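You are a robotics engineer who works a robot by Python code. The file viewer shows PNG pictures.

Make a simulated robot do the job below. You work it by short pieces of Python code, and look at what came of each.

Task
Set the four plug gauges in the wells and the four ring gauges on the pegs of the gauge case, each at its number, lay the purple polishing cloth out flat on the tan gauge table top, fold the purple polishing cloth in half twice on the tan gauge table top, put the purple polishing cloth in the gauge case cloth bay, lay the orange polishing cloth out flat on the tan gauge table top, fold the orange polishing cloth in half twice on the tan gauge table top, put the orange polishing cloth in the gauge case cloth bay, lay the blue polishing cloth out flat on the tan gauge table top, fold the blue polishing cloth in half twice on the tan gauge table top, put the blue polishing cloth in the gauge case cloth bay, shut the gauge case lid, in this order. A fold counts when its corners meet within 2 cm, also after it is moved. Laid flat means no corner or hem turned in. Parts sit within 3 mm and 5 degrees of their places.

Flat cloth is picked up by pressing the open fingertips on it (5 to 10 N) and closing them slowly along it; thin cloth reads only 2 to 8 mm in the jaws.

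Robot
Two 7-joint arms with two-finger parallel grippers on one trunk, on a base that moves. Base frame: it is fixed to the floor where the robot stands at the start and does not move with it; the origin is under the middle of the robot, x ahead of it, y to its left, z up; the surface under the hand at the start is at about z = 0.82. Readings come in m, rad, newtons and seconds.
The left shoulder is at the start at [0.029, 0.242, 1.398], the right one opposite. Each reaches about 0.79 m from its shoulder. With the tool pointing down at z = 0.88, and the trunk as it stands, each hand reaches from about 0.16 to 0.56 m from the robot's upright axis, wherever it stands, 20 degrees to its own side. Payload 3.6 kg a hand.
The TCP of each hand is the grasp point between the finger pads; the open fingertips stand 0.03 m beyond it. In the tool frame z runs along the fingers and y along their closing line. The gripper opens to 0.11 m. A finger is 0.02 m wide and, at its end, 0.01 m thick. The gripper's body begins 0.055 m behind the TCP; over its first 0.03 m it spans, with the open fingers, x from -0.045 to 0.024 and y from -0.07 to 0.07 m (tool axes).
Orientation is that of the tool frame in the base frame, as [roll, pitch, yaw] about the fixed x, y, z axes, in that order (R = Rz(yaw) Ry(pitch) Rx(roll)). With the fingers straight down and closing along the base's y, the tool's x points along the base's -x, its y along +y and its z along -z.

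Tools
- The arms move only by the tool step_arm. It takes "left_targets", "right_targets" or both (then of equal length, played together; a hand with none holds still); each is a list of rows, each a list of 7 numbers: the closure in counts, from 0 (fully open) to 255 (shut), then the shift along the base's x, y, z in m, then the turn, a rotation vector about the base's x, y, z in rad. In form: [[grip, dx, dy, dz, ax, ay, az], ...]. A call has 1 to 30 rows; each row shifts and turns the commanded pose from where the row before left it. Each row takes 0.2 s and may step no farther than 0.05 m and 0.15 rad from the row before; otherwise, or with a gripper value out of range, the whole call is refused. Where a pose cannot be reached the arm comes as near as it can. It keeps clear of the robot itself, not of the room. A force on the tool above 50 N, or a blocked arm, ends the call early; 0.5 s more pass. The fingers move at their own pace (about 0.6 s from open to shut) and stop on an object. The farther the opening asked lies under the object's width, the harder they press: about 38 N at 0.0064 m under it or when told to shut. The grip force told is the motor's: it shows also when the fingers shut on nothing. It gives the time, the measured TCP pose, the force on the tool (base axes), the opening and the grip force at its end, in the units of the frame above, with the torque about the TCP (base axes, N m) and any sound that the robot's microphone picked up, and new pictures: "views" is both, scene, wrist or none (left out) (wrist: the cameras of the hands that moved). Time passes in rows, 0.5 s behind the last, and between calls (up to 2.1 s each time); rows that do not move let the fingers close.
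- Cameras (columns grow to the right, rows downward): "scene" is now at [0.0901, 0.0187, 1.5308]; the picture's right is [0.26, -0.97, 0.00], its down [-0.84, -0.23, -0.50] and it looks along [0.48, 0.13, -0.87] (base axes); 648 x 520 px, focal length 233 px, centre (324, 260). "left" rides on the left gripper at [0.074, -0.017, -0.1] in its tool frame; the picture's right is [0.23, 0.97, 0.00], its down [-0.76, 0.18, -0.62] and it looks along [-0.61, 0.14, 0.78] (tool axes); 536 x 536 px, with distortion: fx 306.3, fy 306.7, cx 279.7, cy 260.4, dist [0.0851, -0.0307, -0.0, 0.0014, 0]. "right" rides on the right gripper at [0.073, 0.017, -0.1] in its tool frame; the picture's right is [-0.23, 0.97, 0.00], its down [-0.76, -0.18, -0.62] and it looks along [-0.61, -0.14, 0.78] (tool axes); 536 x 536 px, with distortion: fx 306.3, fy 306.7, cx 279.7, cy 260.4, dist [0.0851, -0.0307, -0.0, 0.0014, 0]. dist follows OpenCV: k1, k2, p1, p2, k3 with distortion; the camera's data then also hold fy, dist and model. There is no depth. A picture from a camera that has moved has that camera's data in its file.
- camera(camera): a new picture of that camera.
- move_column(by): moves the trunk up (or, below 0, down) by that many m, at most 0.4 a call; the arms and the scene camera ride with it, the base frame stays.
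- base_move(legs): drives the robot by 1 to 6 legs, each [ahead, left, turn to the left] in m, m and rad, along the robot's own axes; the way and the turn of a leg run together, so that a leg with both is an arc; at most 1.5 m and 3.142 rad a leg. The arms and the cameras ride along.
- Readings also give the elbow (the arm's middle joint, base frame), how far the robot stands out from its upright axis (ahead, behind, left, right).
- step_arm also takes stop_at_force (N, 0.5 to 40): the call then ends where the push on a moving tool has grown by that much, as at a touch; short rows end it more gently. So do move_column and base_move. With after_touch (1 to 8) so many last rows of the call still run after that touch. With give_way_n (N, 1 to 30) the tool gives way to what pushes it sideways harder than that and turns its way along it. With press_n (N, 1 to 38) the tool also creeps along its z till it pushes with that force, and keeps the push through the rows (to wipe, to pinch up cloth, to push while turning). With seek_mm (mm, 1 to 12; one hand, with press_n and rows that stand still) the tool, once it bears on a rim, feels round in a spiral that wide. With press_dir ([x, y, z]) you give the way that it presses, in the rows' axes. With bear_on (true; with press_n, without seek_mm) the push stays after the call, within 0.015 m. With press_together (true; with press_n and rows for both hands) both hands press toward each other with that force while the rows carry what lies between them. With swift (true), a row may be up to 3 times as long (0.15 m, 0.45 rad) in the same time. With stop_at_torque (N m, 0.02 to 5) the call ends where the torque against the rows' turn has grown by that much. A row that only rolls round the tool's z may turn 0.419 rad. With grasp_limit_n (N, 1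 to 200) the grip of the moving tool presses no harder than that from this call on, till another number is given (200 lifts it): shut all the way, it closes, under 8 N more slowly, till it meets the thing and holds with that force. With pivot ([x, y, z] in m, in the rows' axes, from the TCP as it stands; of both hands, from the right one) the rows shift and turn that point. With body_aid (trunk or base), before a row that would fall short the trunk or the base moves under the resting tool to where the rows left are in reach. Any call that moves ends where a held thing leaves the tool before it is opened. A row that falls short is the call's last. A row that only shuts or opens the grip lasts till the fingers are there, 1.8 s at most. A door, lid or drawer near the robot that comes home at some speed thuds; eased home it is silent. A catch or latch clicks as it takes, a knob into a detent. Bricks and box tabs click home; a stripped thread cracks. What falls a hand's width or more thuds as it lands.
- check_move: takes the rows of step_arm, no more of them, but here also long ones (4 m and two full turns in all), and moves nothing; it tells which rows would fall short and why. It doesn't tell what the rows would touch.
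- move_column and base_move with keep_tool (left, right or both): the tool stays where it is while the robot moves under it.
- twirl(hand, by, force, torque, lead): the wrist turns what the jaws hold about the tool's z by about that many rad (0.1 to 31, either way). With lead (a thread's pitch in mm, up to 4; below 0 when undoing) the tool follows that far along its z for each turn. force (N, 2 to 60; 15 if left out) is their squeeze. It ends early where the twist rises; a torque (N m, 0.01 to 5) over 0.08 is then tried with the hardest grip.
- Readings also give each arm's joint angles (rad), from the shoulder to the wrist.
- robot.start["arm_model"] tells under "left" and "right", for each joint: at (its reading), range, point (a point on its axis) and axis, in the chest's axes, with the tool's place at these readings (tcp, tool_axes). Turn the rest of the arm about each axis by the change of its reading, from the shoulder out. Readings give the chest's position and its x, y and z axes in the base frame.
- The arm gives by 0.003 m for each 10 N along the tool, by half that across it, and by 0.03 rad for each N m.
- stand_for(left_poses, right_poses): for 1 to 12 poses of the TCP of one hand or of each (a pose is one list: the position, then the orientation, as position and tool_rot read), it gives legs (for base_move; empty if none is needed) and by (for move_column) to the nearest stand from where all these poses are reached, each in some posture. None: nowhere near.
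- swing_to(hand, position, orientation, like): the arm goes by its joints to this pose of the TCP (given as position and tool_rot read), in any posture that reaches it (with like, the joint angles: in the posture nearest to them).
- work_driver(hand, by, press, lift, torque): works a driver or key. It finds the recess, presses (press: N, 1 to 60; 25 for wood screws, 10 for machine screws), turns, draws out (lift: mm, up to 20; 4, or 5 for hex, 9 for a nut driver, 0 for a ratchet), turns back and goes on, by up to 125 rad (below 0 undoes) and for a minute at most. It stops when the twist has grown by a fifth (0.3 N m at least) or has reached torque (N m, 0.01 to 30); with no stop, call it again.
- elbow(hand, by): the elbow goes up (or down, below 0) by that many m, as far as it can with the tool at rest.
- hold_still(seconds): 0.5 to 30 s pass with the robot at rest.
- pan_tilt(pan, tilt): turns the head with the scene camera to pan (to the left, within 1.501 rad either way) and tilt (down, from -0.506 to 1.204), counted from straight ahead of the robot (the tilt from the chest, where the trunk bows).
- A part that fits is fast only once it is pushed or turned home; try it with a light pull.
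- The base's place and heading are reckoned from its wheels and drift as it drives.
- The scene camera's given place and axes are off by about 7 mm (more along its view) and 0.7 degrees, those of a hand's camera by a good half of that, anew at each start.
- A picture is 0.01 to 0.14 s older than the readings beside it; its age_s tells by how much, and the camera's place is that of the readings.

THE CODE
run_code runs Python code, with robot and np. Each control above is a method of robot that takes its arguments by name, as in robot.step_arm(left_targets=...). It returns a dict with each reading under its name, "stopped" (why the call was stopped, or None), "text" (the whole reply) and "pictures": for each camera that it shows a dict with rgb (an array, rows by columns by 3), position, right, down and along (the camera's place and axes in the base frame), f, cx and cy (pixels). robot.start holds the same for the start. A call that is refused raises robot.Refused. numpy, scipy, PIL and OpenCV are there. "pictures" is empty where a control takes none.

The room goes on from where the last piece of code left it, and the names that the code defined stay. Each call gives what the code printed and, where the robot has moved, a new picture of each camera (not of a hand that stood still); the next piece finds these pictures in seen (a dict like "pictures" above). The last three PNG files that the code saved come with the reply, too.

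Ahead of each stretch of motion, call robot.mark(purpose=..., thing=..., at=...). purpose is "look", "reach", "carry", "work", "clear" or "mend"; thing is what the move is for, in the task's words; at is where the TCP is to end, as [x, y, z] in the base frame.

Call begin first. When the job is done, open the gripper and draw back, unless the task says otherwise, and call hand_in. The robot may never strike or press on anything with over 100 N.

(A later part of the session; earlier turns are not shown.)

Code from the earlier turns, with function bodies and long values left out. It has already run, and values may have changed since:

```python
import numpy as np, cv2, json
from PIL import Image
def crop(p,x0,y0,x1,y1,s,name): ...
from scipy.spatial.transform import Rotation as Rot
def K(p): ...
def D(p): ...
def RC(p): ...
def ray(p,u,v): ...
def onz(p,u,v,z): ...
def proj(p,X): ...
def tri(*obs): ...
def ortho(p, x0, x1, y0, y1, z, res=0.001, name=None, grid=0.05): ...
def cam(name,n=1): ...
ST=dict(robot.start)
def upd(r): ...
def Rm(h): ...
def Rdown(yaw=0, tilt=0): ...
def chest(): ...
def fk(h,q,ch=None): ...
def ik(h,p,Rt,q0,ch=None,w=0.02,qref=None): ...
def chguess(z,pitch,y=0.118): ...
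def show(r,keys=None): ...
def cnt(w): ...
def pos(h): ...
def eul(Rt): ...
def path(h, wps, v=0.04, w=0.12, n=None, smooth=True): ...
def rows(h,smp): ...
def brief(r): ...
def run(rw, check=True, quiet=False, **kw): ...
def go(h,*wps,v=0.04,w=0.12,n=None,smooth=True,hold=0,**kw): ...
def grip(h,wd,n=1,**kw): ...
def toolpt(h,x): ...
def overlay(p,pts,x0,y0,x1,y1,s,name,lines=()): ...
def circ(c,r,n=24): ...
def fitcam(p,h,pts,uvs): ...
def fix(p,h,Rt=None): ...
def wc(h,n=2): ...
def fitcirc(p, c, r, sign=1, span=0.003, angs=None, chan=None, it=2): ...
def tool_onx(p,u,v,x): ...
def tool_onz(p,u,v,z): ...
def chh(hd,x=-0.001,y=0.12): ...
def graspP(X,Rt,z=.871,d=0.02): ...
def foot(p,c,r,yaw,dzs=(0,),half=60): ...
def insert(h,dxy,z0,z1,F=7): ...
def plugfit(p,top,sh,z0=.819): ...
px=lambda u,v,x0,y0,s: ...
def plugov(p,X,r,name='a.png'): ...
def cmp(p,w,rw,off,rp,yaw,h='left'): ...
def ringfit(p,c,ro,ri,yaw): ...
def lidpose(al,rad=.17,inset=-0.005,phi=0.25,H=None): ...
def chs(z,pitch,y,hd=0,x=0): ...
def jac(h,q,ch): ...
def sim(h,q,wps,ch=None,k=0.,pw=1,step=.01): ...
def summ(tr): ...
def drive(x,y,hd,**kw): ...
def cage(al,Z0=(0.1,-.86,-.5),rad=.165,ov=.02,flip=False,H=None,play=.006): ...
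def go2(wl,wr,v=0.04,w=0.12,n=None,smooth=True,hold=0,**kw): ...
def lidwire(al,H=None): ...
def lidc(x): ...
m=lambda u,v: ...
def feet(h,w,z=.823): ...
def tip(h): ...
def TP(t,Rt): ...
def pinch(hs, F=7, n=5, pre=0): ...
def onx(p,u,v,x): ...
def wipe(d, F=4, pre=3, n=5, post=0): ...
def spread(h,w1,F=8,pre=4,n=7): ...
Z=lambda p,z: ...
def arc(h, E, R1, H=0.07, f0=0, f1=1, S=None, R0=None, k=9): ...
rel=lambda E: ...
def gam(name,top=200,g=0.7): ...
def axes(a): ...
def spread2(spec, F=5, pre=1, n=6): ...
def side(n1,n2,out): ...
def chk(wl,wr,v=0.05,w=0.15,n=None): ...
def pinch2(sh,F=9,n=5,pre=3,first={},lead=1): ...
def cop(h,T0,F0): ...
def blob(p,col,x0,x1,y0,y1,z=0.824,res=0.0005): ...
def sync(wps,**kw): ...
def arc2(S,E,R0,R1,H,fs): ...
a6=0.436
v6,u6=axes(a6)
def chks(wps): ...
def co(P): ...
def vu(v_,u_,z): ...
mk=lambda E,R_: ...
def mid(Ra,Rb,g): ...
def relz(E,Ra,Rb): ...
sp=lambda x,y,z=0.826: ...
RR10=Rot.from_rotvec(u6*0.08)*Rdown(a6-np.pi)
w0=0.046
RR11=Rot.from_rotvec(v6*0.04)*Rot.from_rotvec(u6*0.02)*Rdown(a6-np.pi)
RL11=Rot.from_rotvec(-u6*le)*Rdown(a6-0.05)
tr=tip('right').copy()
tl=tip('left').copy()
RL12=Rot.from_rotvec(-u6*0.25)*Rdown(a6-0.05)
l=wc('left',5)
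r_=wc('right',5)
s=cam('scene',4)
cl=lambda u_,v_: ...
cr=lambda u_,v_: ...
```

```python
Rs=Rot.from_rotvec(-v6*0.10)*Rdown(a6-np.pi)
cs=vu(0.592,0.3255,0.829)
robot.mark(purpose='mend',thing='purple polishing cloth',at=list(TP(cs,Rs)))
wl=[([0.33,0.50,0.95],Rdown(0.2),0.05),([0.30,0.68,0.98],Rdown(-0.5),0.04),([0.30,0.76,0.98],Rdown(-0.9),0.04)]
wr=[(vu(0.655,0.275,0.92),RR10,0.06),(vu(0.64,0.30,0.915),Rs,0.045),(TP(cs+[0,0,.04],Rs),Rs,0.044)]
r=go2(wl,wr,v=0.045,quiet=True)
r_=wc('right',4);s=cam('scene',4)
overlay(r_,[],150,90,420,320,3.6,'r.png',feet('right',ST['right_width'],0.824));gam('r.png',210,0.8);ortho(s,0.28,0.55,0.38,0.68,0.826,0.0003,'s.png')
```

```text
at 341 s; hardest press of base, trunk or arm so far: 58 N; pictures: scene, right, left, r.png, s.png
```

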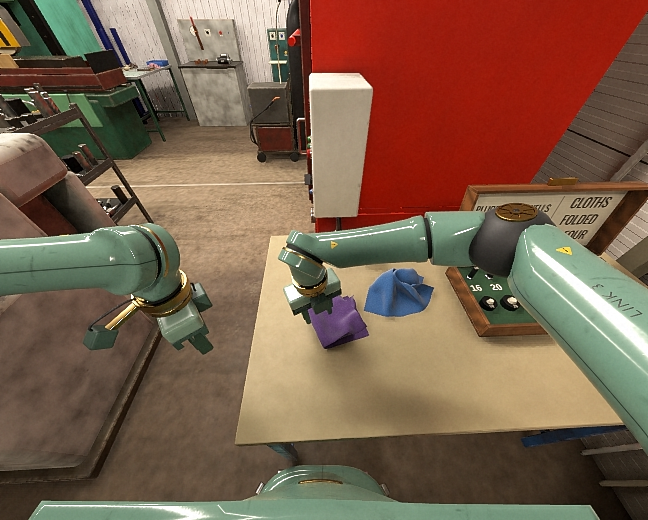

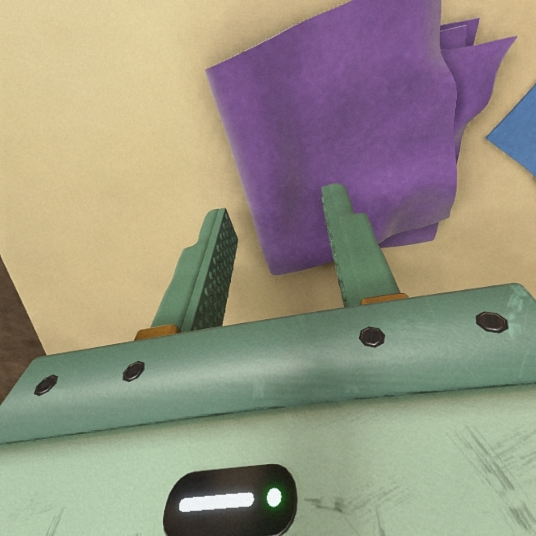

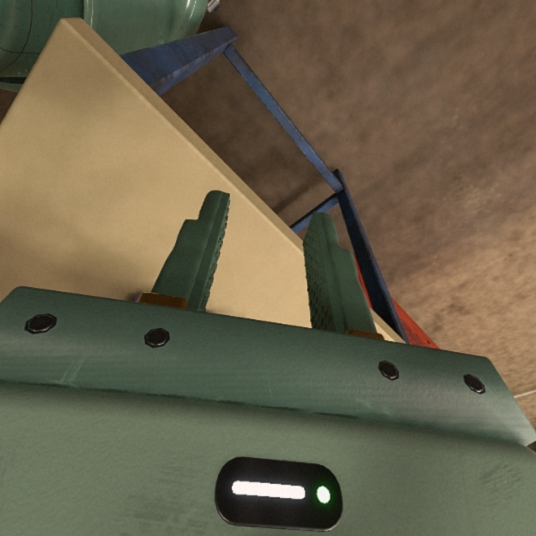

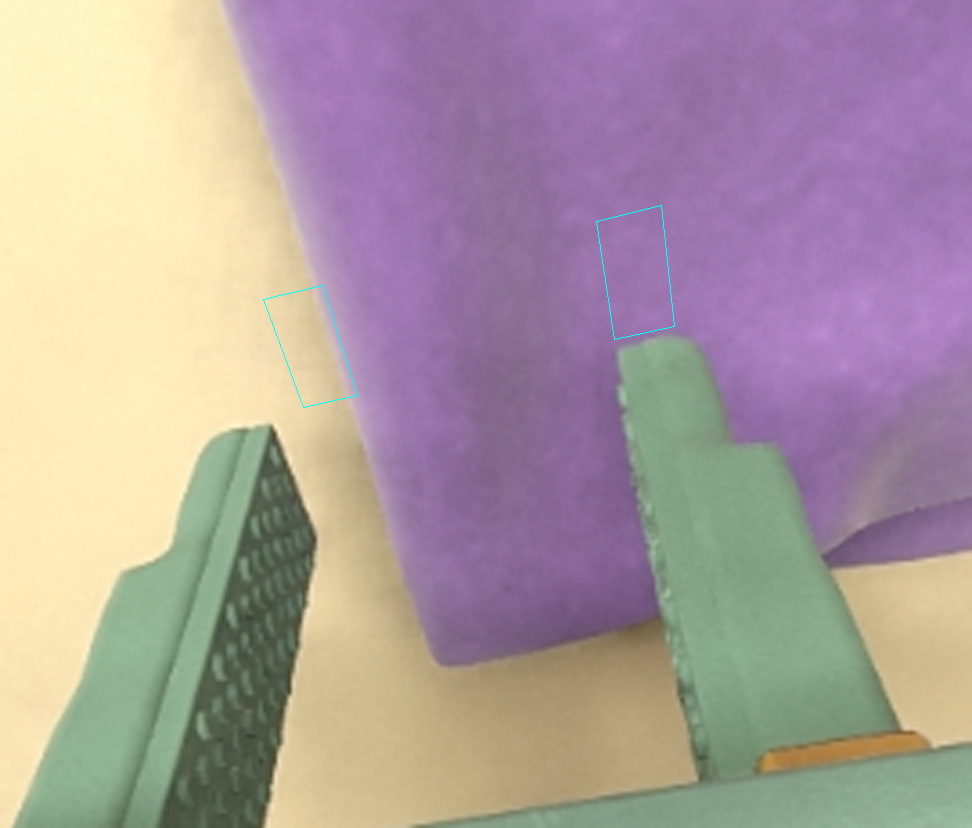

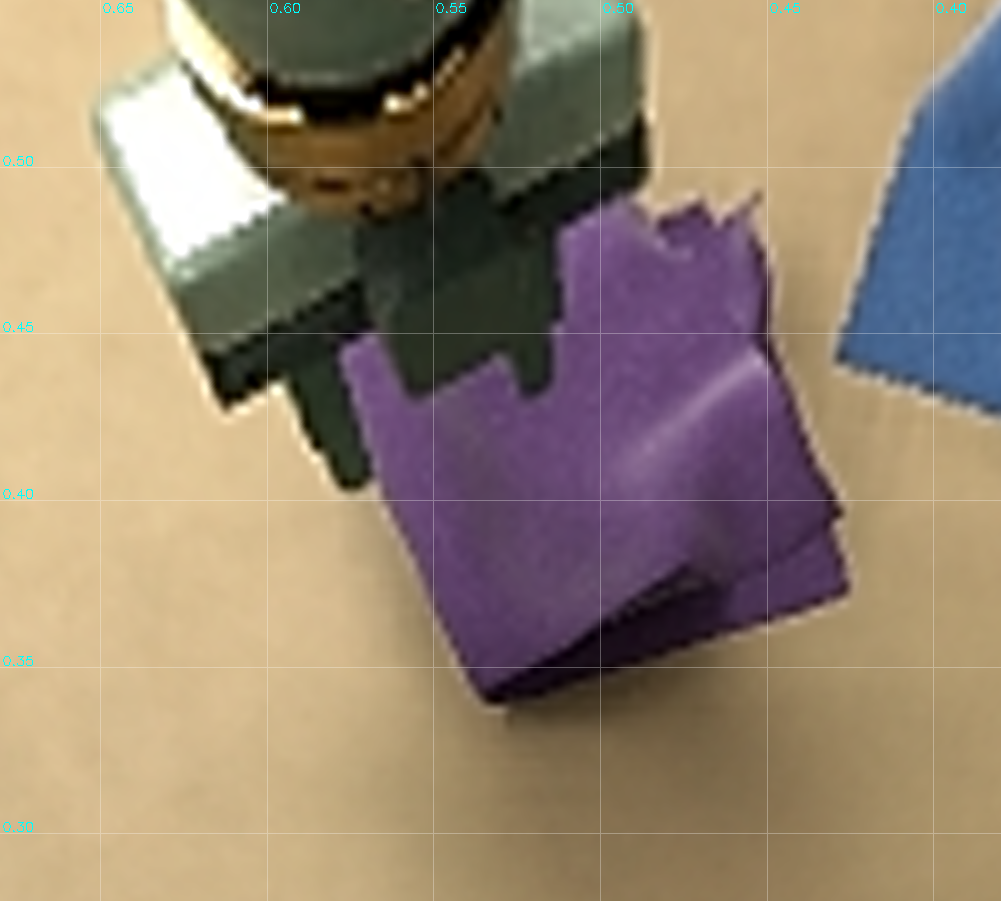

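```python
import inspect
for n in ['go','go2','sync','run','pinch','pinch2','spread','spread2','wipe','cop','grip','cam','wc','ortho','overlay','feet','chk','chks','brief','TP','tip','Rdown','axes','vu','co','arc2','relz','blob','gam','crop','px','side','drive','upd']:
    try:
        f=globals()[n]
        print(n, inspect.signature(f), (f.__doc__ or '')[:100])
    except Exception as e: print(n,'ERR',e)
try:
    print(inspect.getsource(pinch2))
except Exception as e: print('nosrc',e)
print(pos('right'),pos('left'))
print(ST.keys())
```

```text
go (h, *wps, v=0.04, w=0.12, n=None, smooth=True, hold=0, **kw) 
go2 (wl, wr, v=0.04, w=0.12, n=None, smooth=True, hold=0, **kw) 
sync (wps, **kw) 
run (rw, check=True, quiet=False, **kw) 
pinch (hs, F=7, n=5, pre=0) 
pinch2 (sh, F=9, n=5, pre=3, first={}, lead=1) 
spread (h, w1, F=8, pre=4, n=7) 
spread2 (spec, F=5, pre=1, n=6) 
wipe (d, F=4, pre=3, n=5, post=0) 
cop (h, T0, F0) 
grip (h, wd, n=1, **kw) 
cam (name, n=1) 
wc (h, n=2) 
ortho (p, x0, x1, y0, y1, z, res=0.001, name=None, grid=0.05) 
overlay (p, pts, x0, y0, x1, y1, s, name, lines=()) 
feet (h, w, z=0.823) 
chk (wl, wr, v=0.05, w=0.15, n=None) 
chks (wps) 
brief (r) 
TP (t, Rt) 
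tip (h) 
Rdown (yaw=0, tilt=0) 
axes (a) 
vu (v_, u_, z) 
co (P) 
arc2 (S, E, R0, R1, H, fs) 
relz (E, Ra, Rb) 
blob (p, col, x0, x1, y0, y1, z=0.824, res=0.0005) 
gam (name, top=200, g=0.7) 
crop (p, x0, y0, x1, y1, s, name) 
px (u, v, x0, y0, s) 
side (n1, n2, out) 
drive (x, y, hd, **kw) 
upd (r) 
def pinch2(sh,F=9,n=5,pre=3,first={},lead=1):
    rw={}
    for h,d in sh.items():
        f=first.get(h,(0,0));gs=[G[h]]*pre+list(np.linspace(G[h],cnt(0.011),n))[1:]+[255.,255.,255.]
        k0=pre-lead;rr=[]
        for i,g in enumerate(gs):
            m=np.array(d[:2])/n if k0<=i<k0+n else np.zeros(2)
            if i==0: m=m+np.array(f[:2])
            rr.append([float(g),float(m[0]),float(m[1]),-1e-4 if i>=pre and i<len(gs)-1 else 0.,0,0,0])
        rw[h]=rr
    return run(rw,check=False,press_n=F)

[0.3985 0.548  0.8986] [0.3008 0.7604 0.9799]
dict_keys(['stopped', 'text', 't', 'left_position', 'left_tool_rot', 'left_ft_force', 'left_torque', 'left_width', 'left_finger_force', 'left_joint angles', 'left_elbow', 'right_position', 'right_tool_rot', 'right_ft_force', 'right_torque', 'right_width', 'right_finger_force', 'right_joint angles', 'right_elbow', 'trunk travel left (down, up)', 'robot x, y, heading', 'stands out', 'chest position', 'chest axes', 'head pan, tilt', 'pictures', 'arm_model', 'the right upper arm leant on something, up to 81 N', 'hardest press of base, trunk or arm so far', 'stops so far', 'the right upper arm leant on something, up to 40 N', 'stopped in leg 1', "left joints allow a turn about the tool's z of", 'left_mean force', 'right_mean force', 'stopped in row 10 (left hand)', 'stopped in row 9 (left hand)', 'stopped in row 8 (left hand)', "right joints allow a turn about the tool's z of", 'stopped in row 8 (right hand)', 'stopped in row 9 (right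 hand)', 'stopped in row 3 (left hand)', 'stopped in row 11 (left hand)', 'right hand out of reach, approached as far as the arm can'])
at 341 s; hardest press of base, trunk or arm so far: 58 N; pictures: none, as the robot has not moved
```

```python
ps=cam('scene',4);pr=wc('right',3);pl=wc('left',3)
Image.fromarray(ps['rgb']).resize((1296,1040),Image.BICUBIC).save('s.png')
Image.fromarray(pr['rgb']).resize((1072,1072),Image.BICUBIC).save('r.png')
ortho(ps,0.2,0.8,0.15,0.75,0.824,0.0006,'o.png')
```

```text
at 341 s; hardest press of base, trunk or arm so far: 58 N; pictures: s.png, r.png, o.png
```

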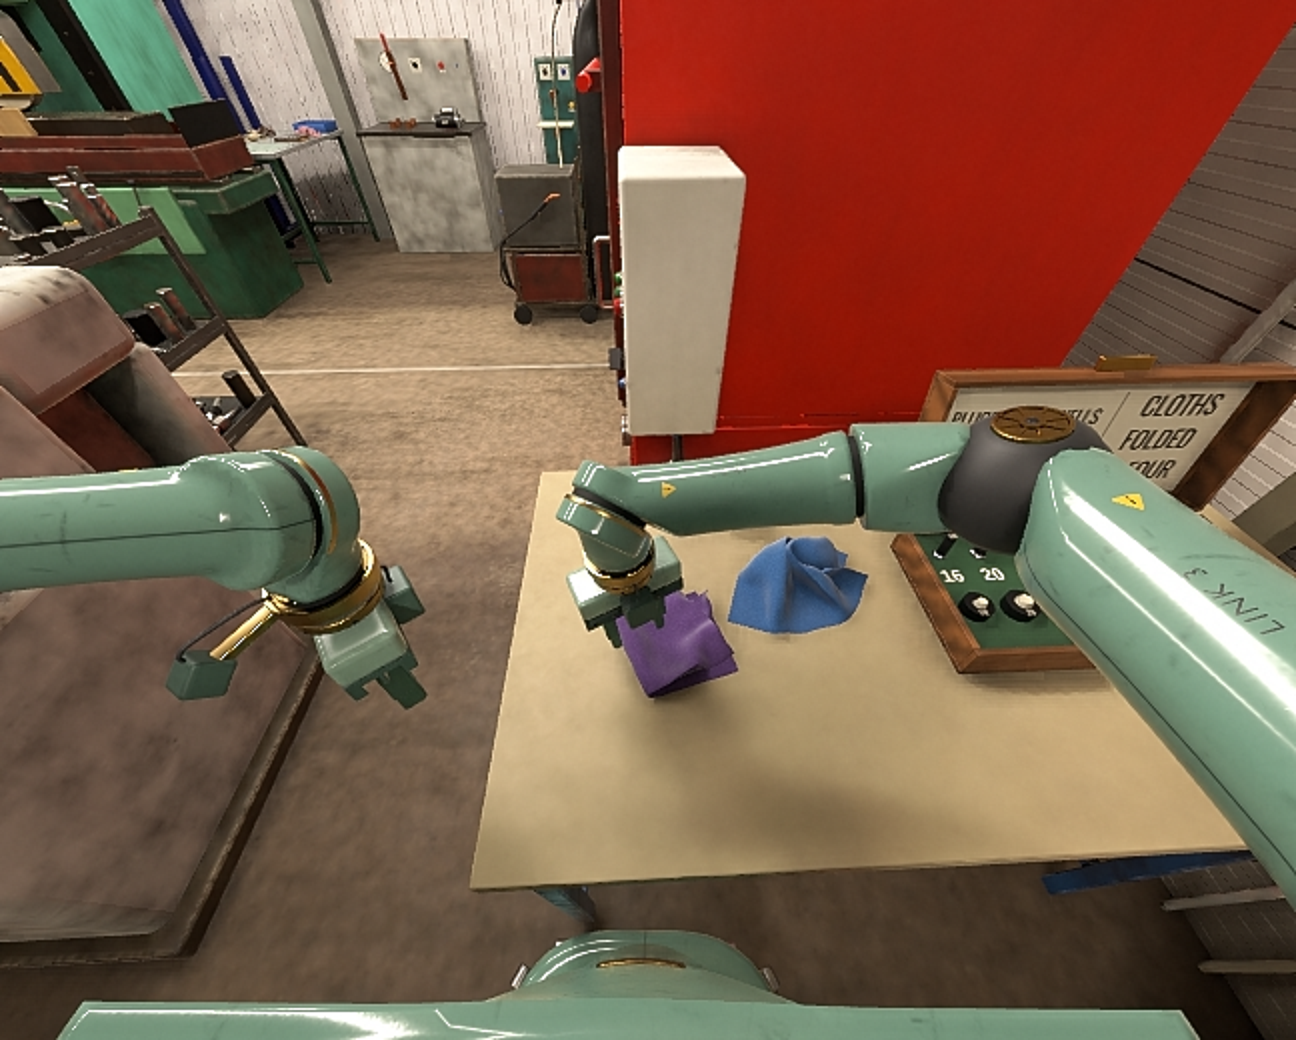

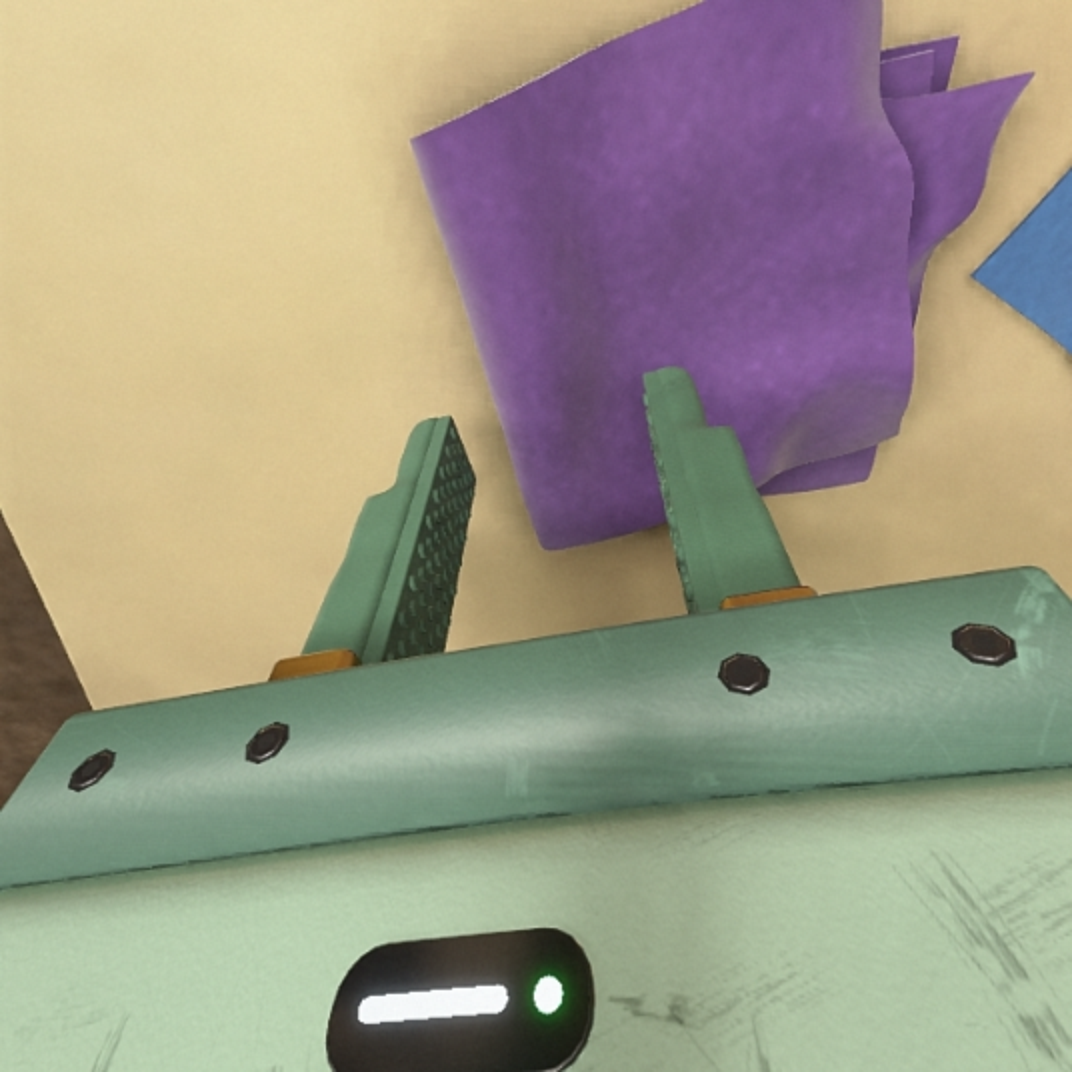

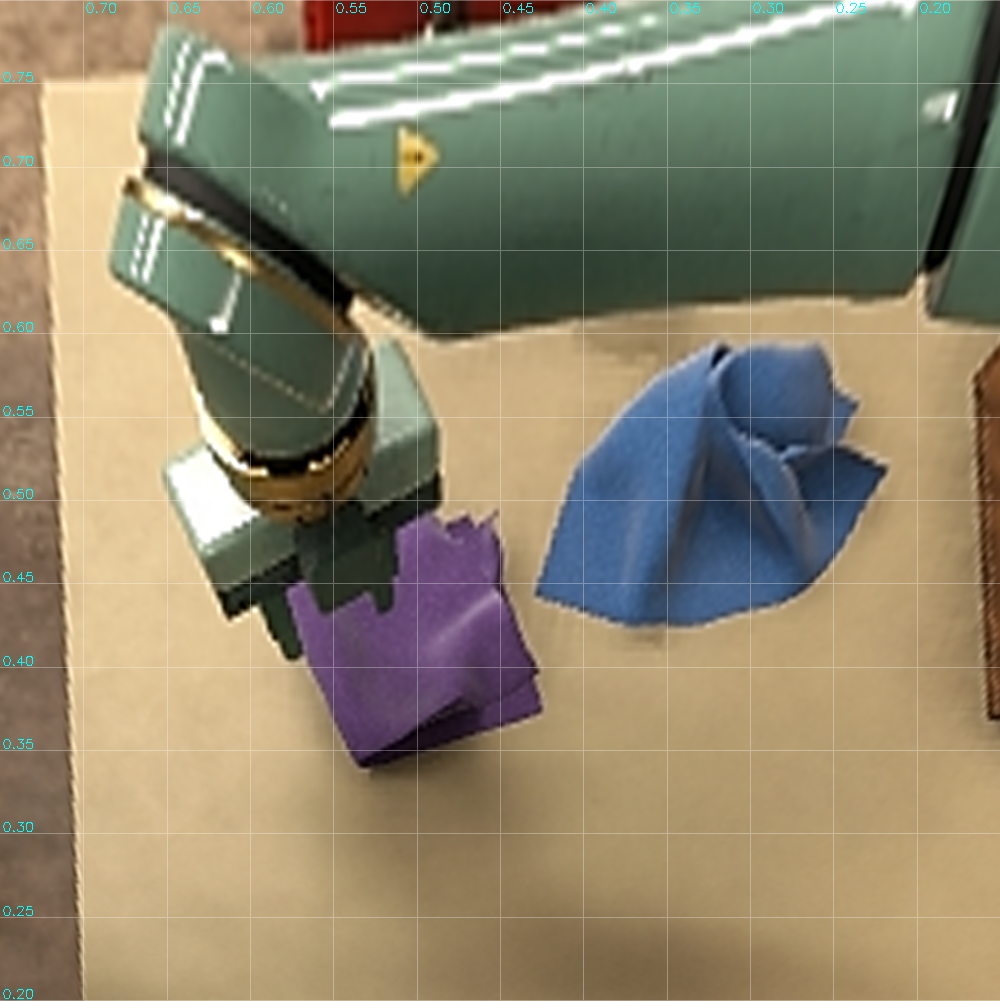

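```python
Rs=Rot.from_rotvec(-v6*0.10)*Rdown(a6-np.pi)
cs=vu(0.592,0.3275,0.828)
robot.mark(purpose='mend',thing='purple polishing cloth',at=[float(x) for x in TP(cs,Rs)])
r=go('right',(TP(cs,Rs),Rs,0.044),v=0.02,n=3,hold=1)
F0=np.array(ST['right_ft_force']);T0=np.array(ST['right_torque'])
pr=wc('right',2)
Image.fromarray(pr['rgb']).resize((1072,1072),Image.BICUBIC).save('r.png')
print(co(tip('right')),tip('right'))
```

```text
t 341.9
 left p [0.3006, 0.7603, 0.98] rot [3.14, -0.002, 2.238] F [-0.1, 0.0, -0.1] w 0.0395 gf 0.2 elbow [0.2  1.03 1.2 ] q [ 1.7  1.  -1.7  2.4  2.  -1.8  1. ]
 right p [0.3962, 0.5493, 0.8577] rot [3.04, 0.002, 0.44] F [0.3, 0.0, 0.3] w 0.0450 gf 0.1 elbow [0.32 0.3  1.15] q [ 1.5  0.1 -1.9  1.4 -2.2  1.6  0.6]
 >> right joints allow a turn about the tool's z of: [2.793, -3.665]
[0.5911 0.3275] [0.3974 0.5465 0.8279]
at 342 s; hardest press of base, trunk or arm so far: 58 N; pictures: scene, right, r.png
```

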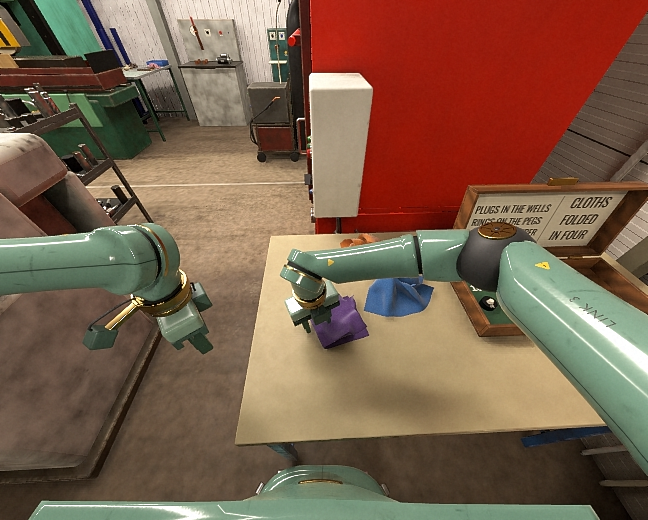

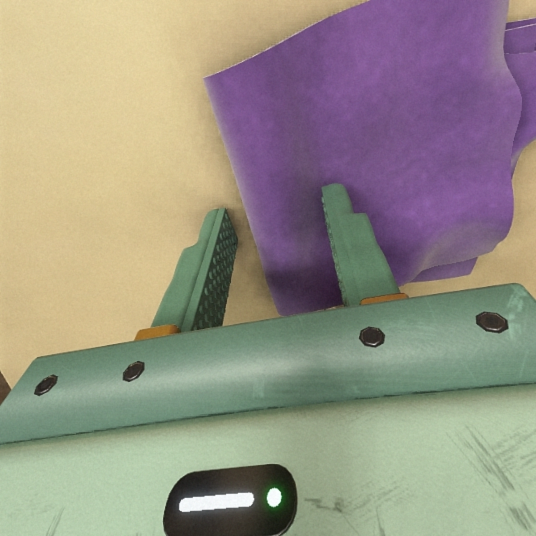

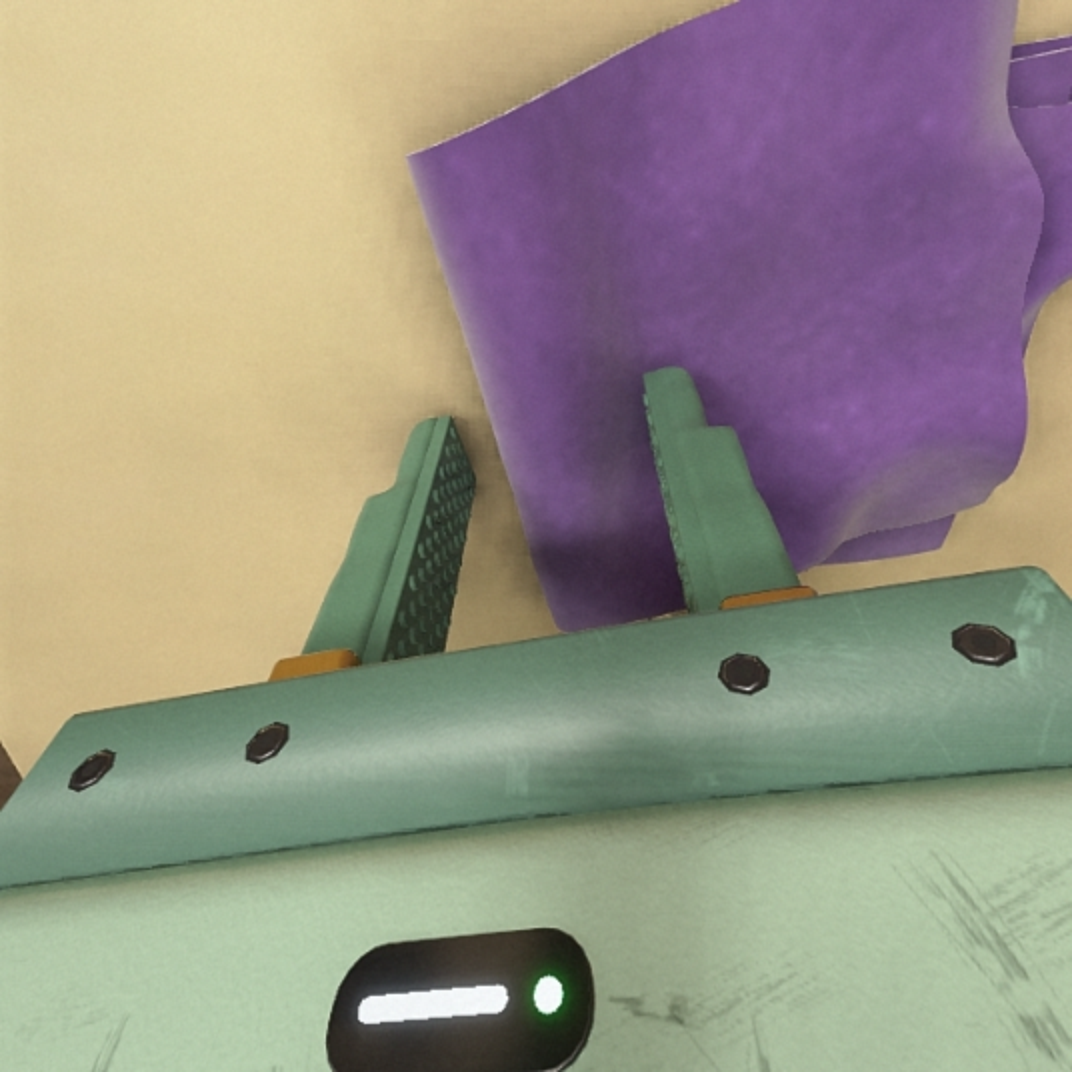

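```python
robot.mark(purpose='mend',thing='purple polishing cloth',at=[float(x) for x in pos('right')-u6*0.017])
r=pinch2({'right':-u6*0.016},F=9,n=5,pre=3)
print(cop('right',T0,F0))
pr=wc('right',2)
Image.fromarray(pr['rgb']).resize((1072,1072),Image.BICUBIC).save('r.png')
print(co(tip('right')),tip('right'))
```

```text
t 344.1
 left p [0.2992, 0.7606, 0.9796] rot [3.14, -0.002, 2.239] F [0.0, -0.2, -0.1] w 0.0395 gf 0.1 elbow [0.2  1.03 1.2 ] q [ 1.7  1.  -1.7  2.4  2.  -1.8  1. ]
 right p [0.4033, 0.536, 0.856] rot [3.04, -0.004, 0.438] F [-1.2, 1.4, 9.1] w 0.0109 gf 38.1 elbow [0.32 0.29 1.15] q [ 1.5  0.1 -1.9  1.5 -2.2  1.6  0.5]
 >> right joints allow a turn about the tool's z of: [2.793, -3.665]
(array([0.0048, 0.0143]), array([-0.7, -1. , -9. ]))
[0.5921 0.3125] [0.4047 0.5333 0.8262]
at 344 s; hardest press of base, trunk or arm so far: 58 N; pictures: scene, right, r.png
```

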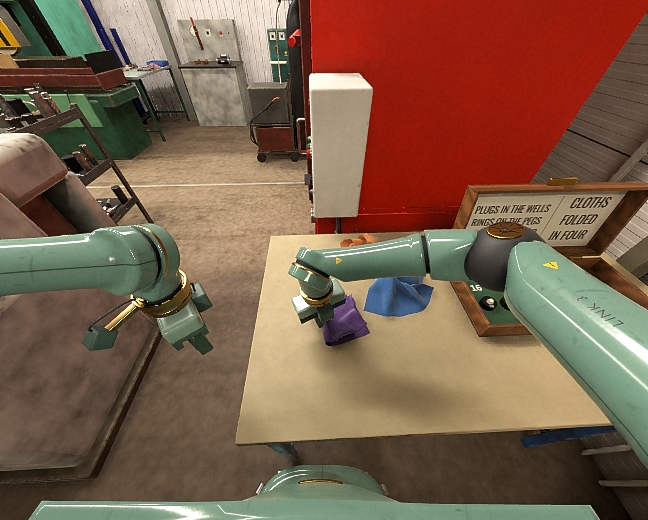

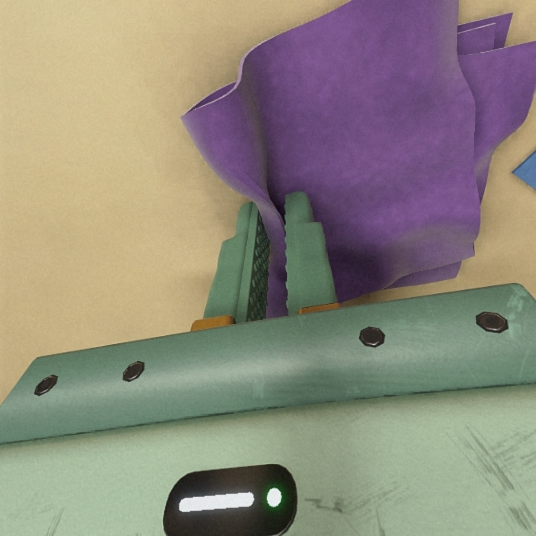

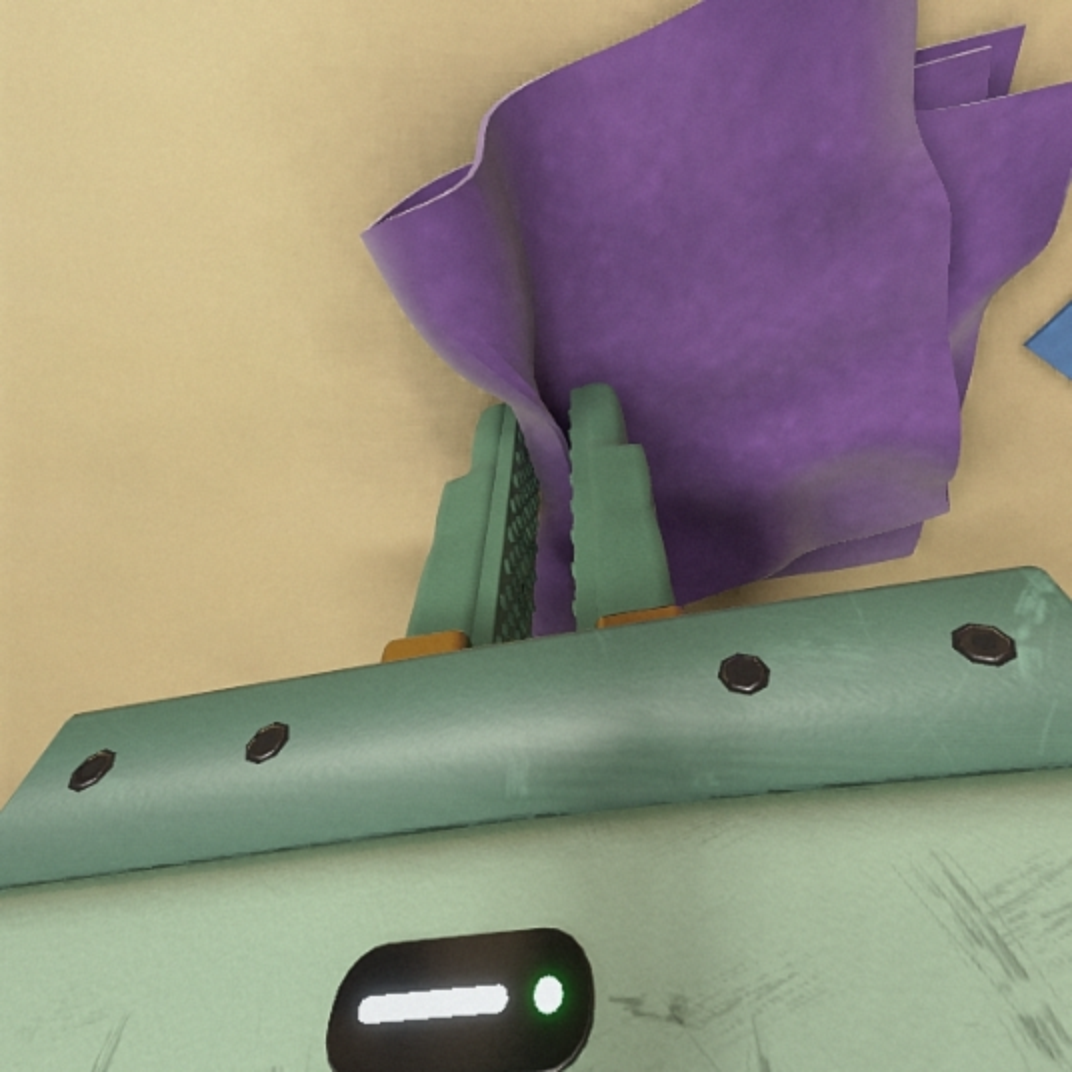

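```python
R0s=Rdown(a6-np.pi)
wps=[(TP(vu(0.592,0.305,0.86),Rs),Rs,0),(TP(vu(0.592,0.275,0.915),R0s),R0s,0),(TP(vu(0.592,0.255,0.958),R0s),R0s,0)]
robot.mark(purpose='mend',thing='purple polishing cloth',at=[float(x) for x in wps[-1][0]])
r=go('right',*wps,v=0.025,hold=1)
ps=cam('scene',4);pr=wc('right',2);pl=wc('left',2)
crop(ps,270,230,420,380,7,'s.png')
Image.fromarray(pr['rgb']).resize((1072,1072),Image.BICUBIC).save('r.png')
Image.fromarray(pl['rgb']).resize((1072,1072),Image.BICUBIC).save('l.png')
```

```text
t 346.1
 left p [0.2997, 0.7605, 0.9795] rot [3.14, -0.002, 2.239] F [-0.3, 0.3, -0.3] w 0.0395 gf 0.1 elbow [0.2  1.03 1.2 ] q [ 1.7  1.  -1.7  2.4  2.  -1.8  1. ]
 right p [0.4298, 0.4797, 0.9844] rot [-3.14, 0.003, 0.44] F [0.1, 0.0, -0.5] w 0.0031 gf 38.0 elbow [0.32 0.22 1.22] q [ 1.8  0.3 -1.8  1.6 -2.   1.7  0.3]
 >> right joints allow a turn about the tool's z of: [3.142, -3.316]
at 347 s; hardest press of base, trunk or arm so far: 58 N; pictures: scene, right, s.png, r.png, l.png
```

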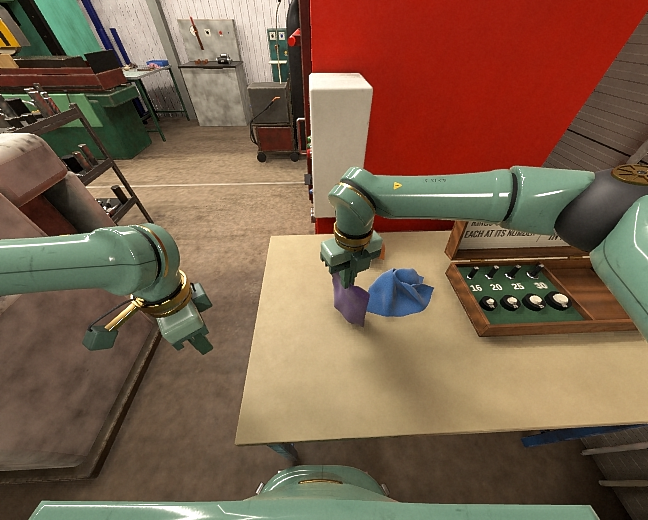

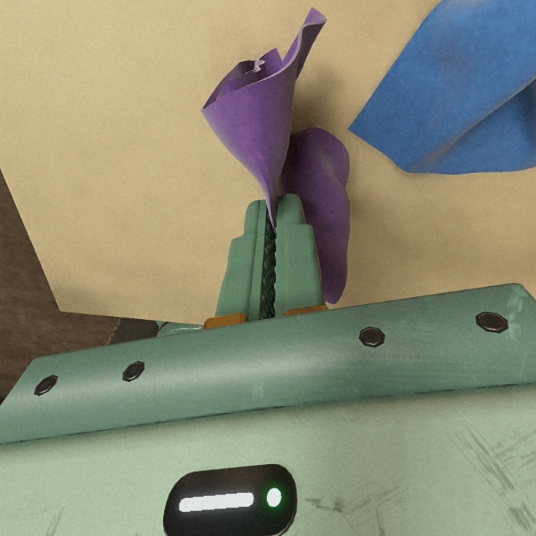

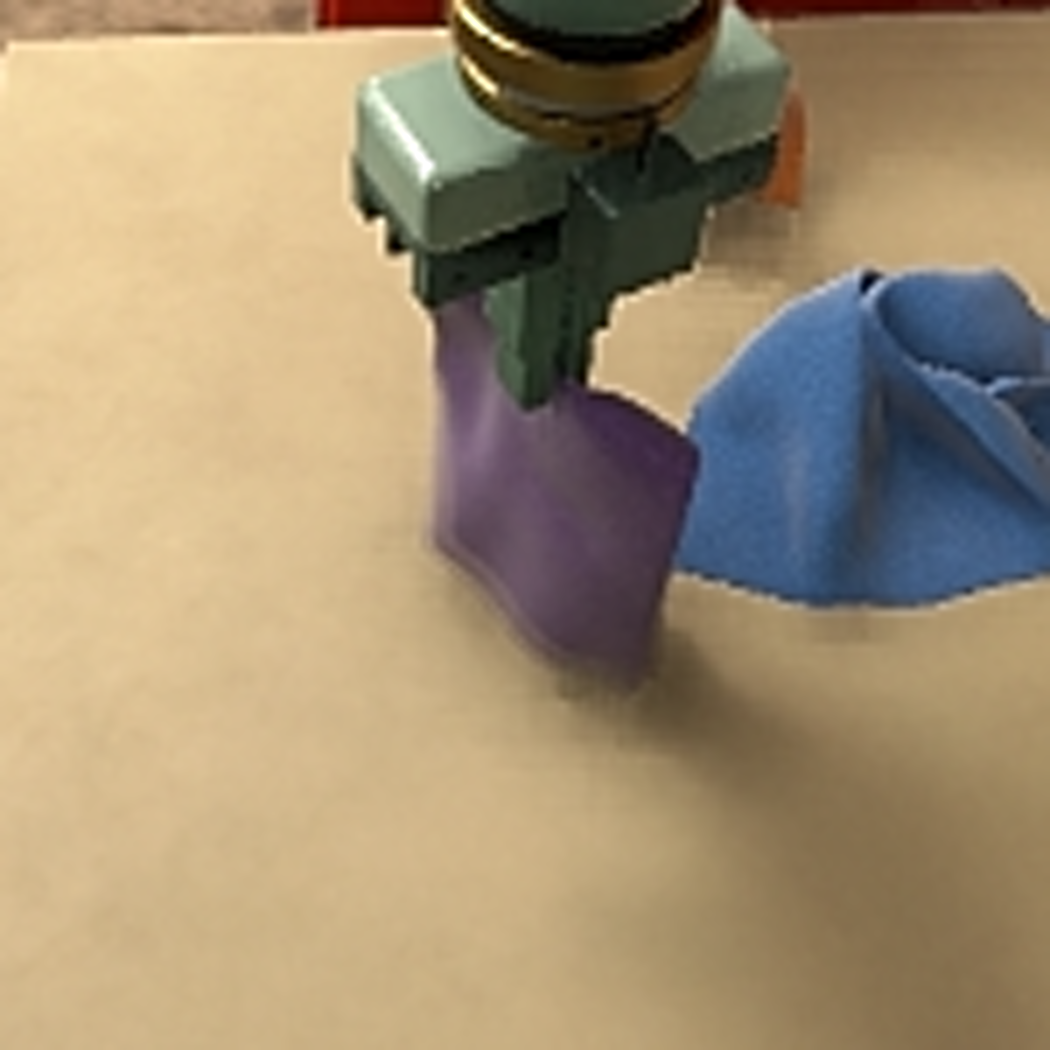

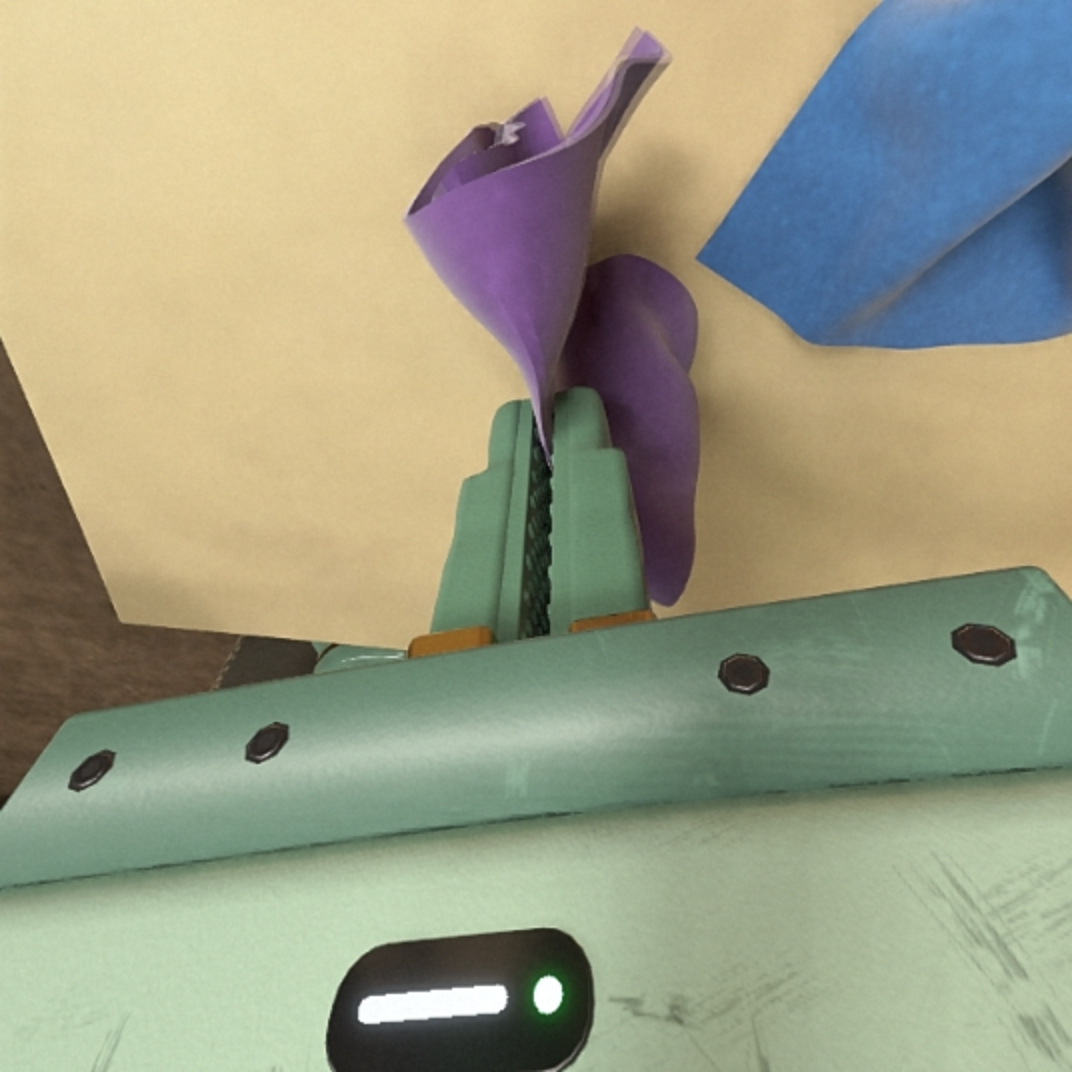

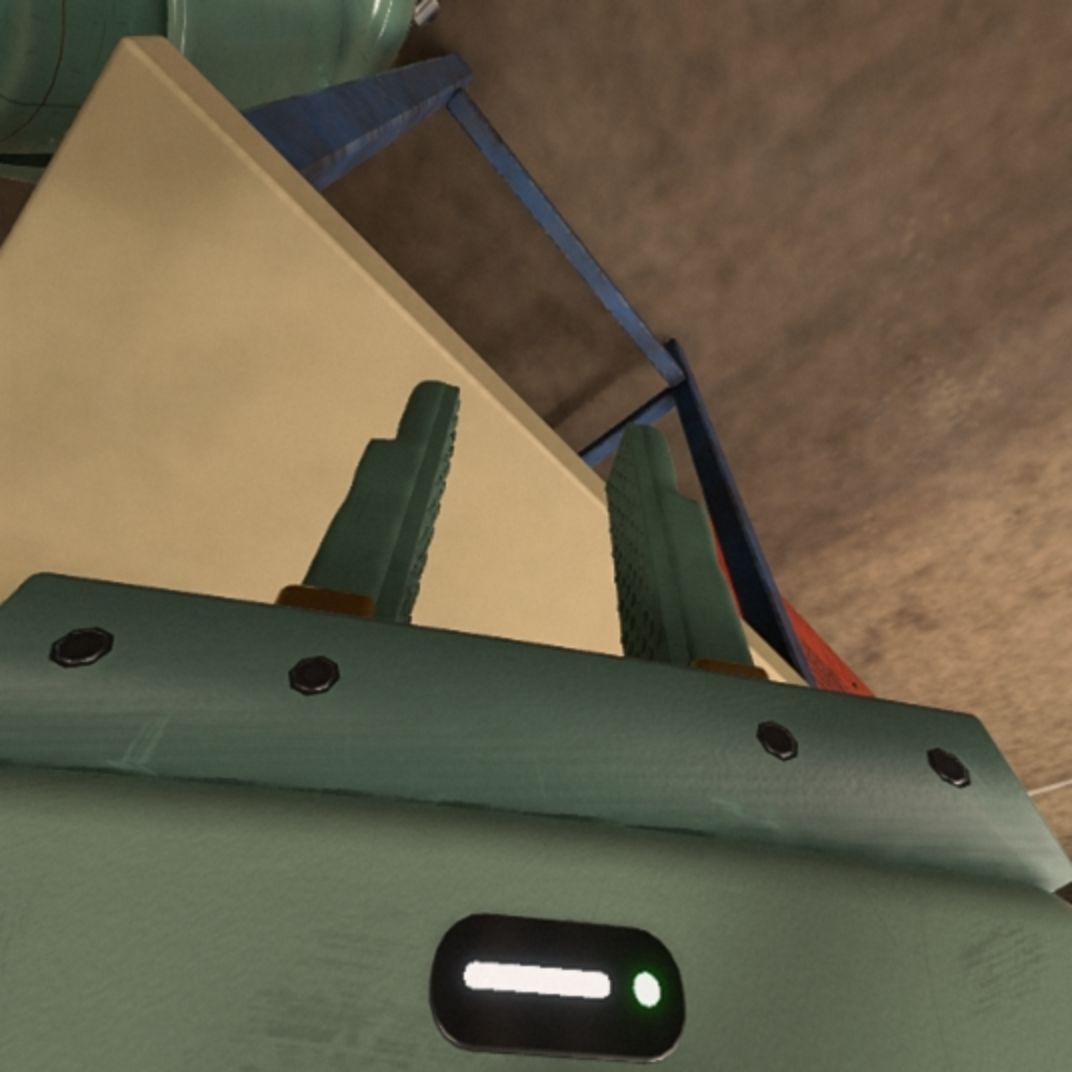

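```python
pr=wc('right',3);ps=cam('scene',4)
crop(pr,180,0,380,200,5,'r.png');gam('r.png',200,0.7)
crop(ps,315,255,395,345,11,'s.png');gam('s.png',200,0.7)
print(ST['right_width'])
```

```text
0.0031
at 348 s; hardest press of base, trunk or arm so far: 58 N; pictures: r.png, s.png
```

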